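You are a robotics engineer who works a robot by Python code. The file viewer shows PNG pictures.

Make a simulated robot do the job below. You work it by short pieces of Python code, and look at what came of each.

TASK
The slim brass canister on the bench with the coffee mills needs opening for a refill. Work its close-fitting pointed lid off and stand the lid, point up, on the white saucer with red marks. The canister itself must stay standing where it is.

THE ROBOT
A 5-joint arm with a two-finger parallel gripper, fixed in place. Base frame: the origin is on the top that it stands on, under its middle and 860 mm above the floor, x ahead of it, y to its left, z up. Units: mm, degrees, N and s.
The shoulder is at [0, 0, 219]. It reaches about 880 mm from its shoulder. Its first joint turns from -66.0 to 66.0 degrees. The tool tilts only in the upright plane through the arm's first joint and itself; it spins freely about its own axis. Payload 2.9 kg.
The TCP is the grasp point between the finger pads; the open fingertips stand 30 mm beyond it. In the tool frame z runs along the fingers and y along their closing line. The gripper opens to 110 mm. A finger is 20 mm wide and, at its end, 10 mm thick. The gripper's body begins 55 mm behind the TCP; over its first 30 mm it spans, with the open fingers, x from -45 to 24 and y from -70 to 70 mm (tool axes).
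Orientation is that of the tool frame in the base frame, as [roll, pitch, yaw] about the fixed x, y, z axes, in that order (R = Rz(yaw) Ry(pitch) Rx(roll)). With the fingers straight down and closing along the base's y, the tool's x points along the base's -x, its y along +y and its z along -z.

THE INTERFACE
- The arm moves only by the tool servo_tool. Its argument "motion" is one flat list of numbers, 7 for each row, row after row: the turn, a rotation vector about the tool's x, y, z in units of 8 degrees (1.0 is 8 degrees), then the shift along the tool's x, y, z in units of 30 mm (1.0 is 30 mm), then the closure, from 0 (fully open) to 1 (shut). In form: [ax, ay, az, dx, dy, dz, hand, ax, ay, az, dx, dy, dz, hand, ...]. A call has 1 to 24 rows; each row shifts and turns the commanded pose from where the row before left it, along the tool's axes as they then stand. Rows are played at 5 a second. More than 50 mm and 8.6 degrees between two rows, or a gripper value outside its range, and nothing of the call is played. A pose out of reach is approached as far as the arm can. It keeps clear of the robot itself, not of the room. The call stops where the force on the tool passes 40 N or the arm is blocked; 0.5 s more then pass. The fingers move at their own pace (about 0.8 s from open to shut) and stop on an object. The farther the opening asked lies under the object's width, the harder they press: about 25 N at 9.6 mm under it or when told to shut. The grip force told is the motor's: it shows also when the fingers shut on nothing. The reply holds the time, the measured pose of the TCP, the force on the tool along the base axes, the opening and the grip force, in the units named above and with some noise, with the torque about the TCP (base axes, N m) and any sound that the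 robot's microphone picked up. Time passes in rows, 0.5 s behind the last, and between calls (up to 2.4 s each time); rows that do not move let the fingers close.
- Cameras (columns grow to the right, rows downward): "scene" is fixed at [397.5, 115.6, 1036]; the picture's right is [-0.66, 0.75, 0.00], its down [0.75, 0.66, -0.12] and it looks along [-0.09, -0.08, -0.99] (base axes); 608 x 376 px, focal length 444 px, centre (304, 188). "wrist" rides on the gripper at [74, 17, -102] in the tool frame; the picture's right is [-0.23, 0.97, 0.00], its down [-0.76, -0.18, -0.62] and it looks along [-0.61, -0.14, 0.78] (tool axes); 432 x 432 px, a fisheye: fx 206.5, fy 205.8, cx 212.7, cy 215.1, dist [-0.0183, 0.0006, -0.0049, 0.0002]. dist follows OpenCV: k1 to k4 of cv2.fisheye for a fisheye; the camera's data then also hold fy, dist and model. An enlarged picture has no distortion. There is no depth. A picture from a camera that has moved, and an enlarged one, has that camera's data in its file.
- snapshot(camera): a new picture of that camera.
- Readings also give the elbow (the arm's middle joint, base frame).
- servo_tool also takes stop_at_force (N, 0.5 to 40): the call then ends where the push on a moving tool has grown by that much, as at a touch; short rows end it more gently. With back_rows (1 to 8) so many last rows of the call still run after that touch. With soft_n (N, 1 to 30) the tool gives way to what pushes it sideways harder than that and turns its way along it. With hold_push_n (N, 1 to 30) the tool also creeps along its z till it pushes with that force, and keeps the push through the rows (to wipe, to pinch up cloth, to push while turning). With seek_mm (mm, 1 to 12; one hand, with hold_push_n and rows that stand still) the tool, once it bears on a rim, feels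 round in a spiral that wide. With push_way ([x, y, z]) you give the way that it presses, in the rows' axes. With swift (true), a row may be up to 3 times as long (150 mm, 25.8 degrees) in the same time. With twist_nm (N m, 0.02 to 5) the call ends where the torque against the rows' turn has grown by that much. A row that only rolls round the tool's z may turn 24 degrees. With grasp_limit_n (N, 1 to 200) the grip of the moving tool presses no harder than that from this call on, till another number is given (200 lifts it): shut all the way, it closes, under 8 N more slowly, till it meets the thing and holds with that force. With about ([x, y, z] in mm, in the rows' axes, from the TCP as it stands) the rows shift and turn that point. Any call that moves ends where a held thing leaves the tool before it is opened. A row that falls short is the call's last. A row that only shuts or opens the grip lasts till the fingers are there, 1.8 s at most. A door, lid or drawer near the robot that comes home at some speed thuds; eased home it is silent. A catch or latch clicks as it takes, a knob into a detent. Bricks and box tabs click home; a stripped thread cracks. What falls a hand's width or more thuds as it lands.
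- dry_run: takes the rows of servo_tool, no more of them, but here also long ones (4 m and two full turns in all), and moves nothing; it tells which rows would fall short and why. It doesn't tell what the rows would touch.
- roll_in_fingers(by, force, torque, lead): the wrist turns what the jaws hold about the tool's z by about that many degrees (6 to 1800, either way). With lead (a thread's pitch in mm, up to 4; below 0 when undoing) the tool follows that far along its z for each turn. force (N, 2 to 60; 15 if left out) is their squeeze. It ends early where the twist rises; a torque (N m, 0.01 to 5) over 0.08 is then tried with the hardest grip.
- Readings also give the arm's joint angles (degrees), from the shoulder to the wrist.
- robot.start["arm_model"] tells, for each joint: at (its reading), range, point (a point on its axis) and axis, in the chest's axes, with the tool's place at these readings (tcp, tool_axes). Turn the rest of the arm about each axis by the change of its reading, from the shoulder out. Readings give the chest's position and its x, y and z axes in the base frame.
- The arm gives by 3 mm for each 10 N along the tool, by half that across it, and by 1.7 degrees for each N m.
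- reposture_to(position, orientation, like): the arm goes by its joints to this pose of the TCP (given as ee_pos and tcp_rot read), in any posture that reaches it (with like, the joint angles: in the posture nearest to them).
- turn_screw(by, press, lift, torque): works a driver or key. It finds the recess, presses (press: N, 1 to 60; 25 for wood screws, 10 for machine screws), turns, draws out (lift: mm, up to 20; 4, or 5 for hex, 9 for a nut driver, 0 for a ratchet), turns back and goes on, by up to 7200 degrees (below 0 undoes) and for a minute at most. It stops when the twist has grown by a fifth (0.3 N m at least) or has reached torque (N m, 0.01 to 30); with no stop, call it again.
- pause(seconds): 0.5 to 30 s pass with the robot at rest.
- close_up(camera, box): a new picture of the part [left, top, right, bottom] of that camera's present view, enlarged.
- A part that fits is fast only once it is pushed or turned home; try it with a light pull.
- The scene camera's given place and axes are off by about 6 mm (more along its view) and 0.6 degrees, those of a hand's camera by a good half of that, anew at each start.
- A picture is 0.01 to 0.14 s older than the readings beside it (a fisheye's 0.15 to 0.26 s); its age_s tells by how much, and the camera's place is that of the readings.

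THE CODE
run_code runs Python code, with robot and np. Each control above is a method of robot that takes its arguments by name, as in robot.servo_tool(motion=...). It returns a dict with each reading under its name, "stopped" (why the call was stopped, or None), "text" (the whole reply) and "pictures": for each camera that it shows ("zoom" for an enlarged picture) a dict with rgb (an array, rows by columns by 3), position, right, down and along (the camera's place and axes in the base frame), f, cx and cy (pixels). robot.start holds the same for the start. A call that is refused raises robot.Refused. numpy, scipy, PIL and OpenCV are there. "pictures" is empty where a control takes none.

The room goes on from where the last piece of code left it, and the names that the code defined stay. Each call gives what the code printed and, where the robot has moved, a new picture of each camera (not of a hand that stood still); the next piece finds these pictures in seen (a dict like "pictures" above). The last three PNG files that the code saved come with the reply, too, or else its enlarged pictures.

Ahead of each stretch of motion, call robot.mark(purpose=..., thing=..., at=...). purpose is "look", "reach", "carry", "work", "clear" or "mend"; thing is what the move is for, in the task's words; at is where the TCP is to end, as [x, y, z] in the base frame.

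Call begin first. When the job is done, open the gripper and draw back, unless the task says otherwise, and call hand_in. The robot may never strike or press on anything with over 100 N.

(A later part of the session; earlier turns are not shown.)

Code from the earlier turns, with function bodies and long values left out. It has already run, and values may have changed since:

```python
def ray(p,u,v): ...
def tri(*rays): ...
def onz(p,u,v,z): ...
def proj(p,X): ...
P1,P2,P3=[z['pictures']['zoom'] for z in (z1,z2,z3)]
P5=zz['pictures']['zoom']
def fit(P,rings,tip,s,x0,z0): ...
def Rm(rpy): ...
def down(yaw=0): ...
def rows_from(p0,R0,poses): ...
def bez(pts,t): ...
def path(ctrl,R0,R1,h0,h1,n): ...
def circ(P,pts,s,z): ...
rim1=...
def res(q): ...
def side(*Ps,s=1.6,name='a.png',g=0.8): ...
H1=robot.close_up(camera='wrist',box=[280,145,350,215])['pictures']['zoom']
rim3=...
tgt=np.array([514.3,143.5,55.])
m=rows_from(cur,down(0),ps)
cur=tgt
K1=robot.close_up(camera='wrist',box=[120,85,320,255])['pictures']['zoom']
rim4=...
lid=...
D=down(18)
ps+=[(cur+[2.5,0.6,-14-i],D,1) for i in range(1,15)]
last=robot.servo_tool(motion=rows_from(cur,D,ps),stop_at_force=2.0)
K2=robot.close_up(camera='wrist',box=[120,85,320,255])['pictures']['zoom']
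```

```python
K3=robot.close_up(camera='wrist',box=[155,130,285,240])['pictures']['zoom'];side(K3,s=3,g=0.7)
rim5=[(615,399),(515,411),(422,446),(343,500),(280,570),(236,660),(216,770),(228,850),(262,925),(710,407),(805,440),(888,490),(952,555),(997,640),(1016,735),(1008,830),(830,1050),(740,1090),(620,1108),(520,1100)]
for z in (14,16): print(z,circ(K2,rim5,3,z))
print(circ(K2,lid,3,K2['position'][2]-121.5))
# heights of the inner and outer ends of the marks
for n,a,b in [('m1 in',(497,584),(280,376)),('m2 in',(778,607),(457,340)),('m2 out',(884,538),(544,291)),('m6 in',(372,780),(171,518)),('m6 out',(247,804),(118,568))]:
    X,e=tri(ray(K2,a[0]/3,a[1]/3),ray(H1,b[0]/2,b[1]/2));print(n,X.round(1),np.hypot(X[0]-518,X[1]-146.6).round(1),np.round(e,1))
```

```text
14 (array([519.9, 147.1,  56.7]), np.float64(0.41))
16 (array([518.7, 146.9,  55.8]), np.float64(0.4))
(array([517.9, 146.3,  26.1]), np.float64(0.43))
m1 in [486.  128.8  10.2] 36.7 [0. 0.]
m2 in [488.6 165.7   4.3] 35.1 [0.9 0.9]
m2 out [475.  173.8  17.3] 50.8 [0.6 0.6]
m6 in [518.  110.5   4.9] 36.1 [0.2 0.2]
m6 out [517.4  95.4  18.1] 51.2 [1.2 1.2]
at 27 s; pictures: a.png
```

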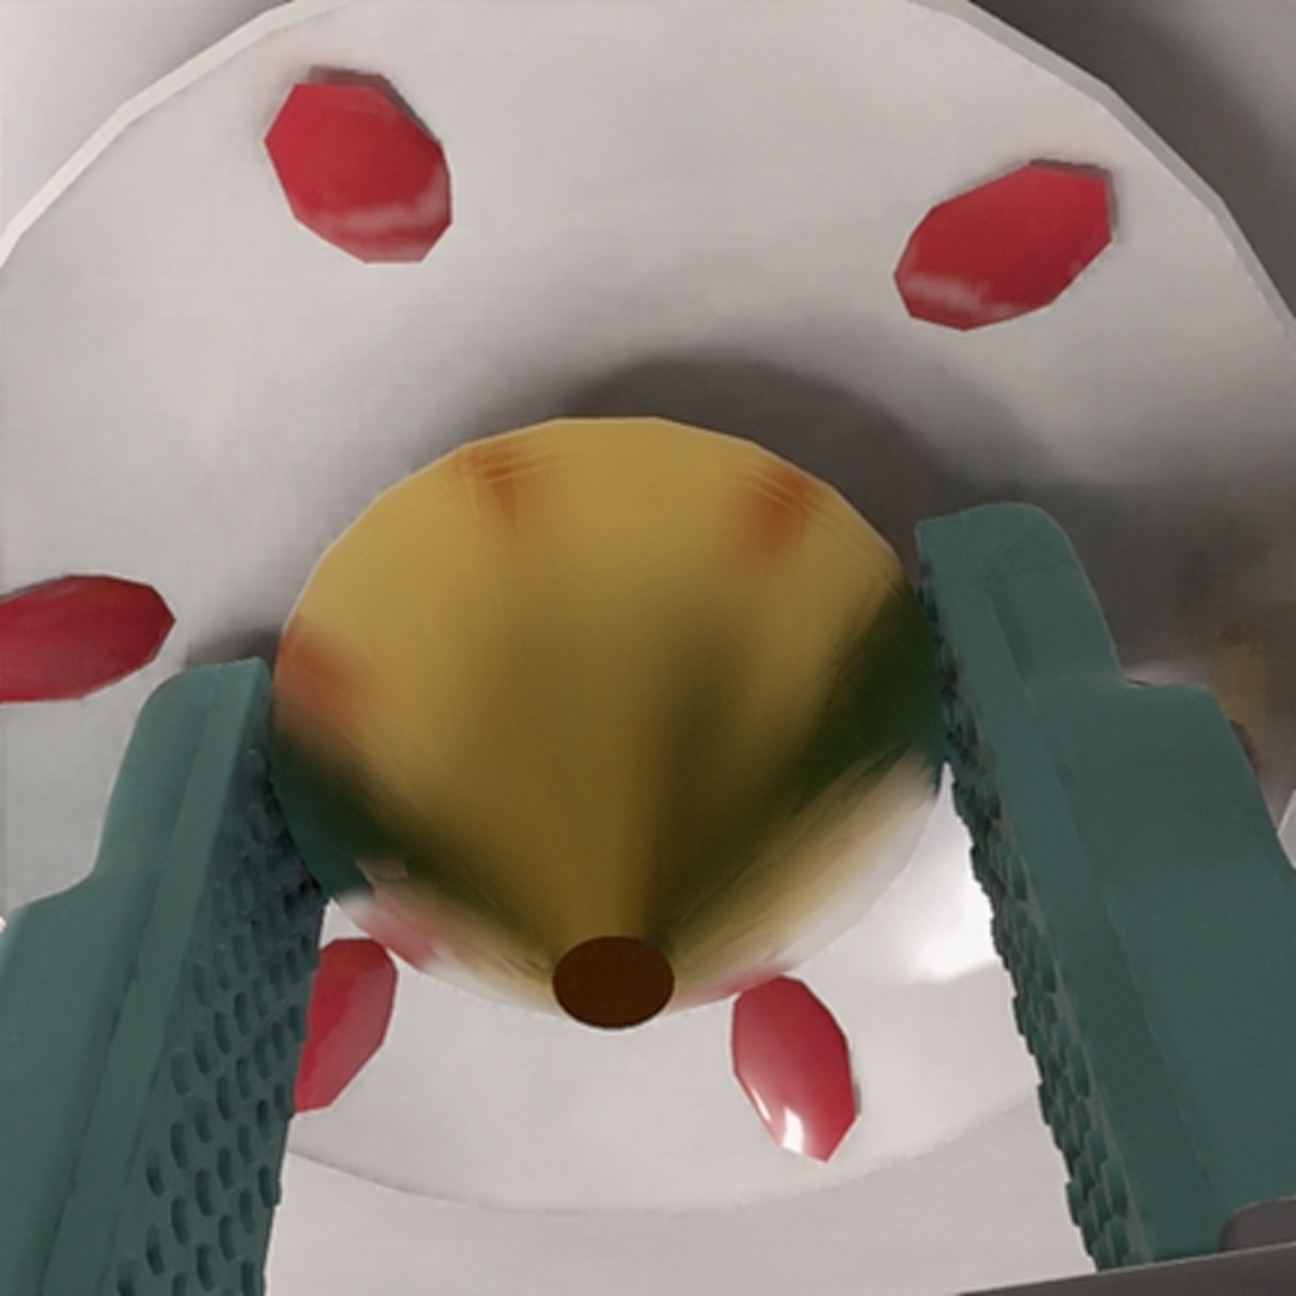

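```python
cur=np.array(last['ee_pos']);tgt=np.array([485,85,190.])
robot.mark(purpose='clear',thing='pointed lid on the white saucer',at=[float(x) for x in tgt])
ps=[(cur,D,0.485),(cur,D,0.485)]+path([cur,cur+[0,0,70],cur+[0,0,120],tgt],D,D,0.485,0.0,11)
last=robot.servo_tool(motion=rows_from(cur,D,ps));print(last['text'])
F1=robot.close_up(camera='scene',box=[220,160,330,335])['pictures']['zoom'];side(F1,s=2,g=0.9)
u,v=proj(robot.snapshot(camera='wrist')['pictures']['wrist'],[518,146.6,20])[0]
F2=robot.close_up(camera='wrist',box=[int(u-50),int(v-50),int(u+50),int(v+50)])['pictures']['zoom'];side(F2,s=2.5,g=0.9,name='b.png')
F3=robot.close_up(camera='scene',box=[228,172,292,216])['pictures']['zoom'];side(P5,F3,s=1.3,g=0.9,name='c.png')
```

```text
time: 29.8
ee_pos: [484.8, 85.6, 188.6]
tcp_rot: [180.0, 0.0, -162.0]
wrist_force: [0.6, 0.0, -0.4]
torque: [0.02, -0.02, -0.03]
width: 109.2
gripper_force: 0.1
joint angles: [-10.0, 25.8, 0.0, 90.3, 0.0, 63.9, -7.9]
elbow: [172.2, 30.5, 513.1]
joints allow a turn about the tool's z of: [180.0, -160.0]
chest position: [1.0, 0.1, 218.2]
chest axes: [[1.0, 0.0, 0.0], [0.0, 1.0, 0.0], [0.0, 0.0, 1.0]]
at 30 s; pictures: scene, wrist, a.png, b.png, c.png
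```

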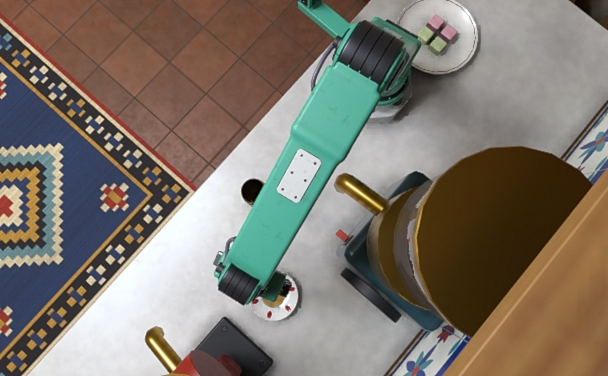

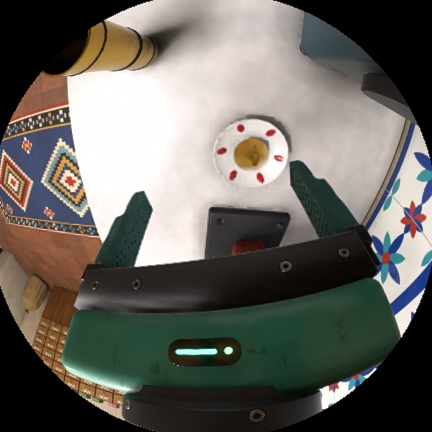

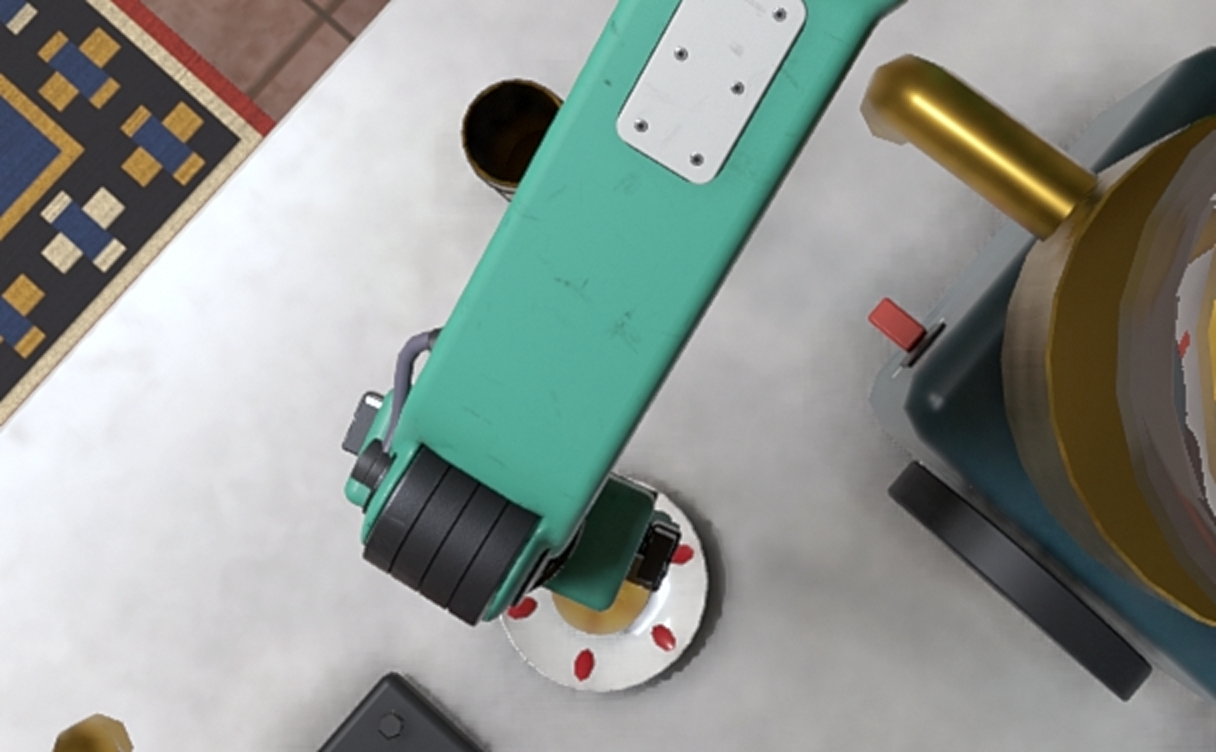

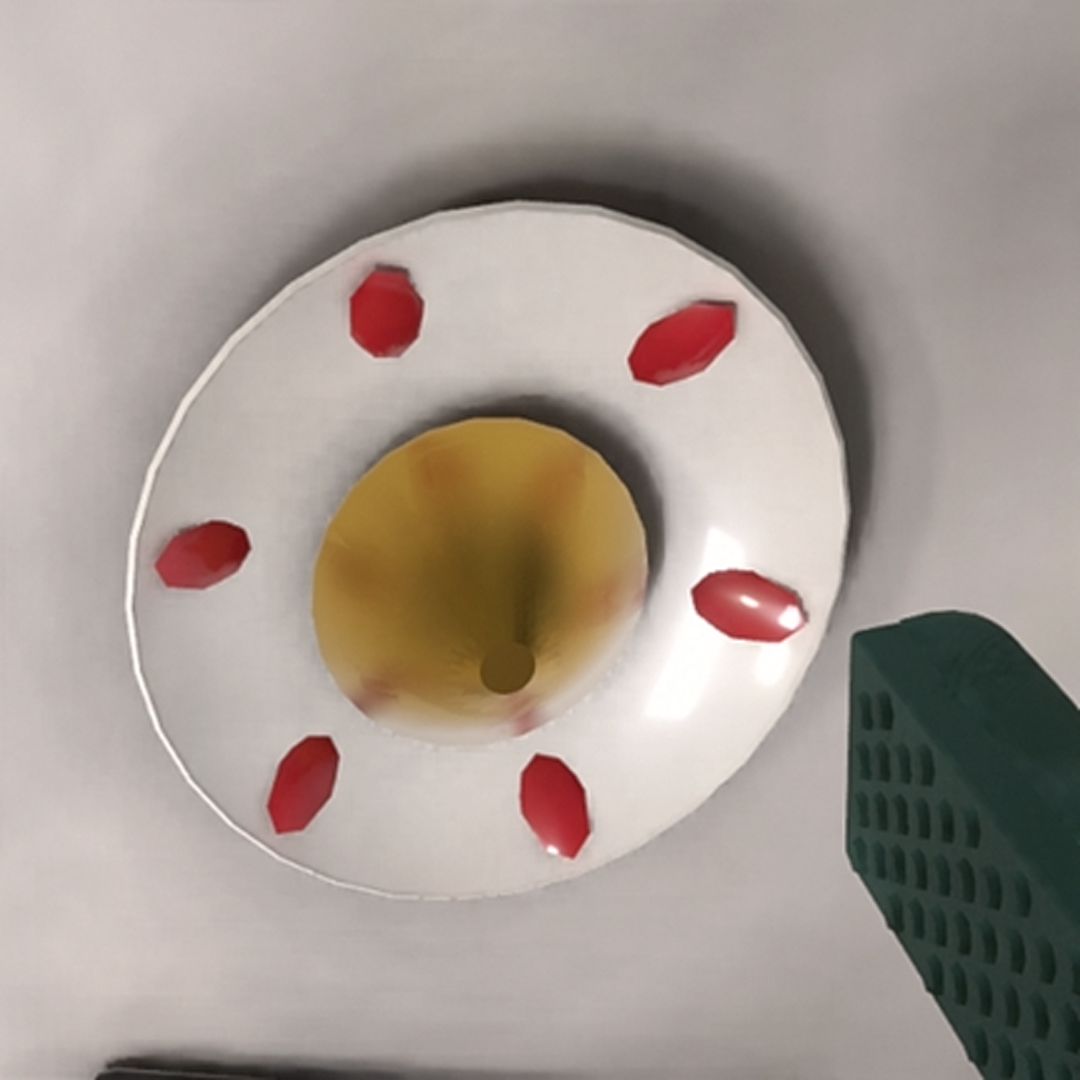

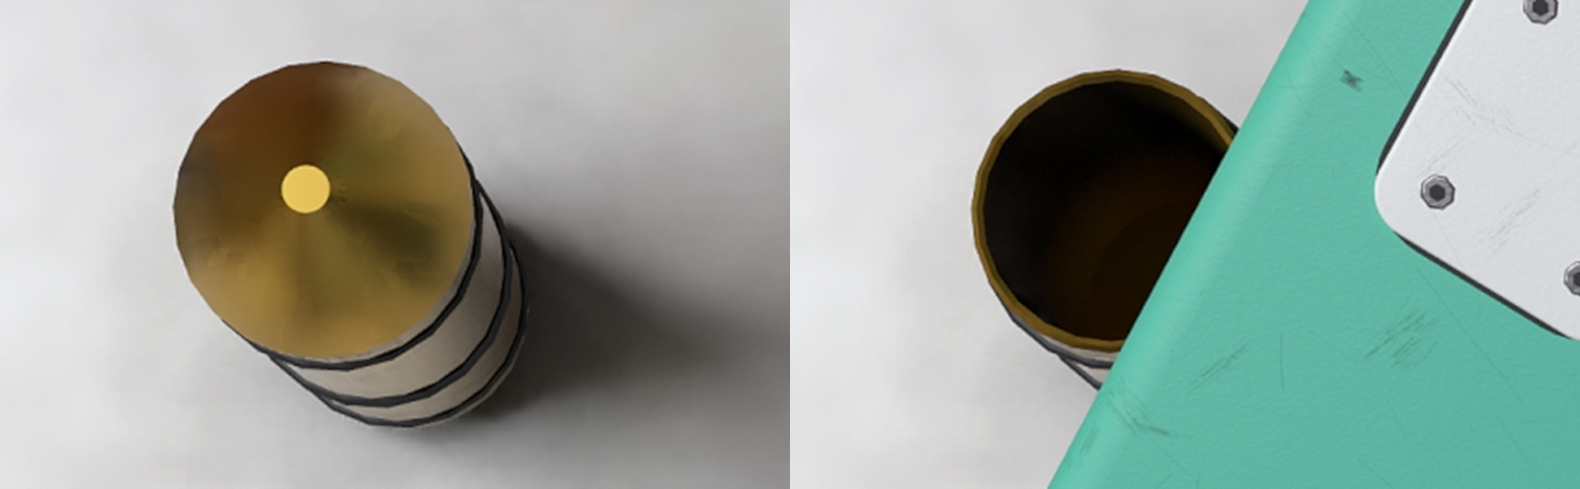

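Request:
hand_in()

```text
Handed in.
```

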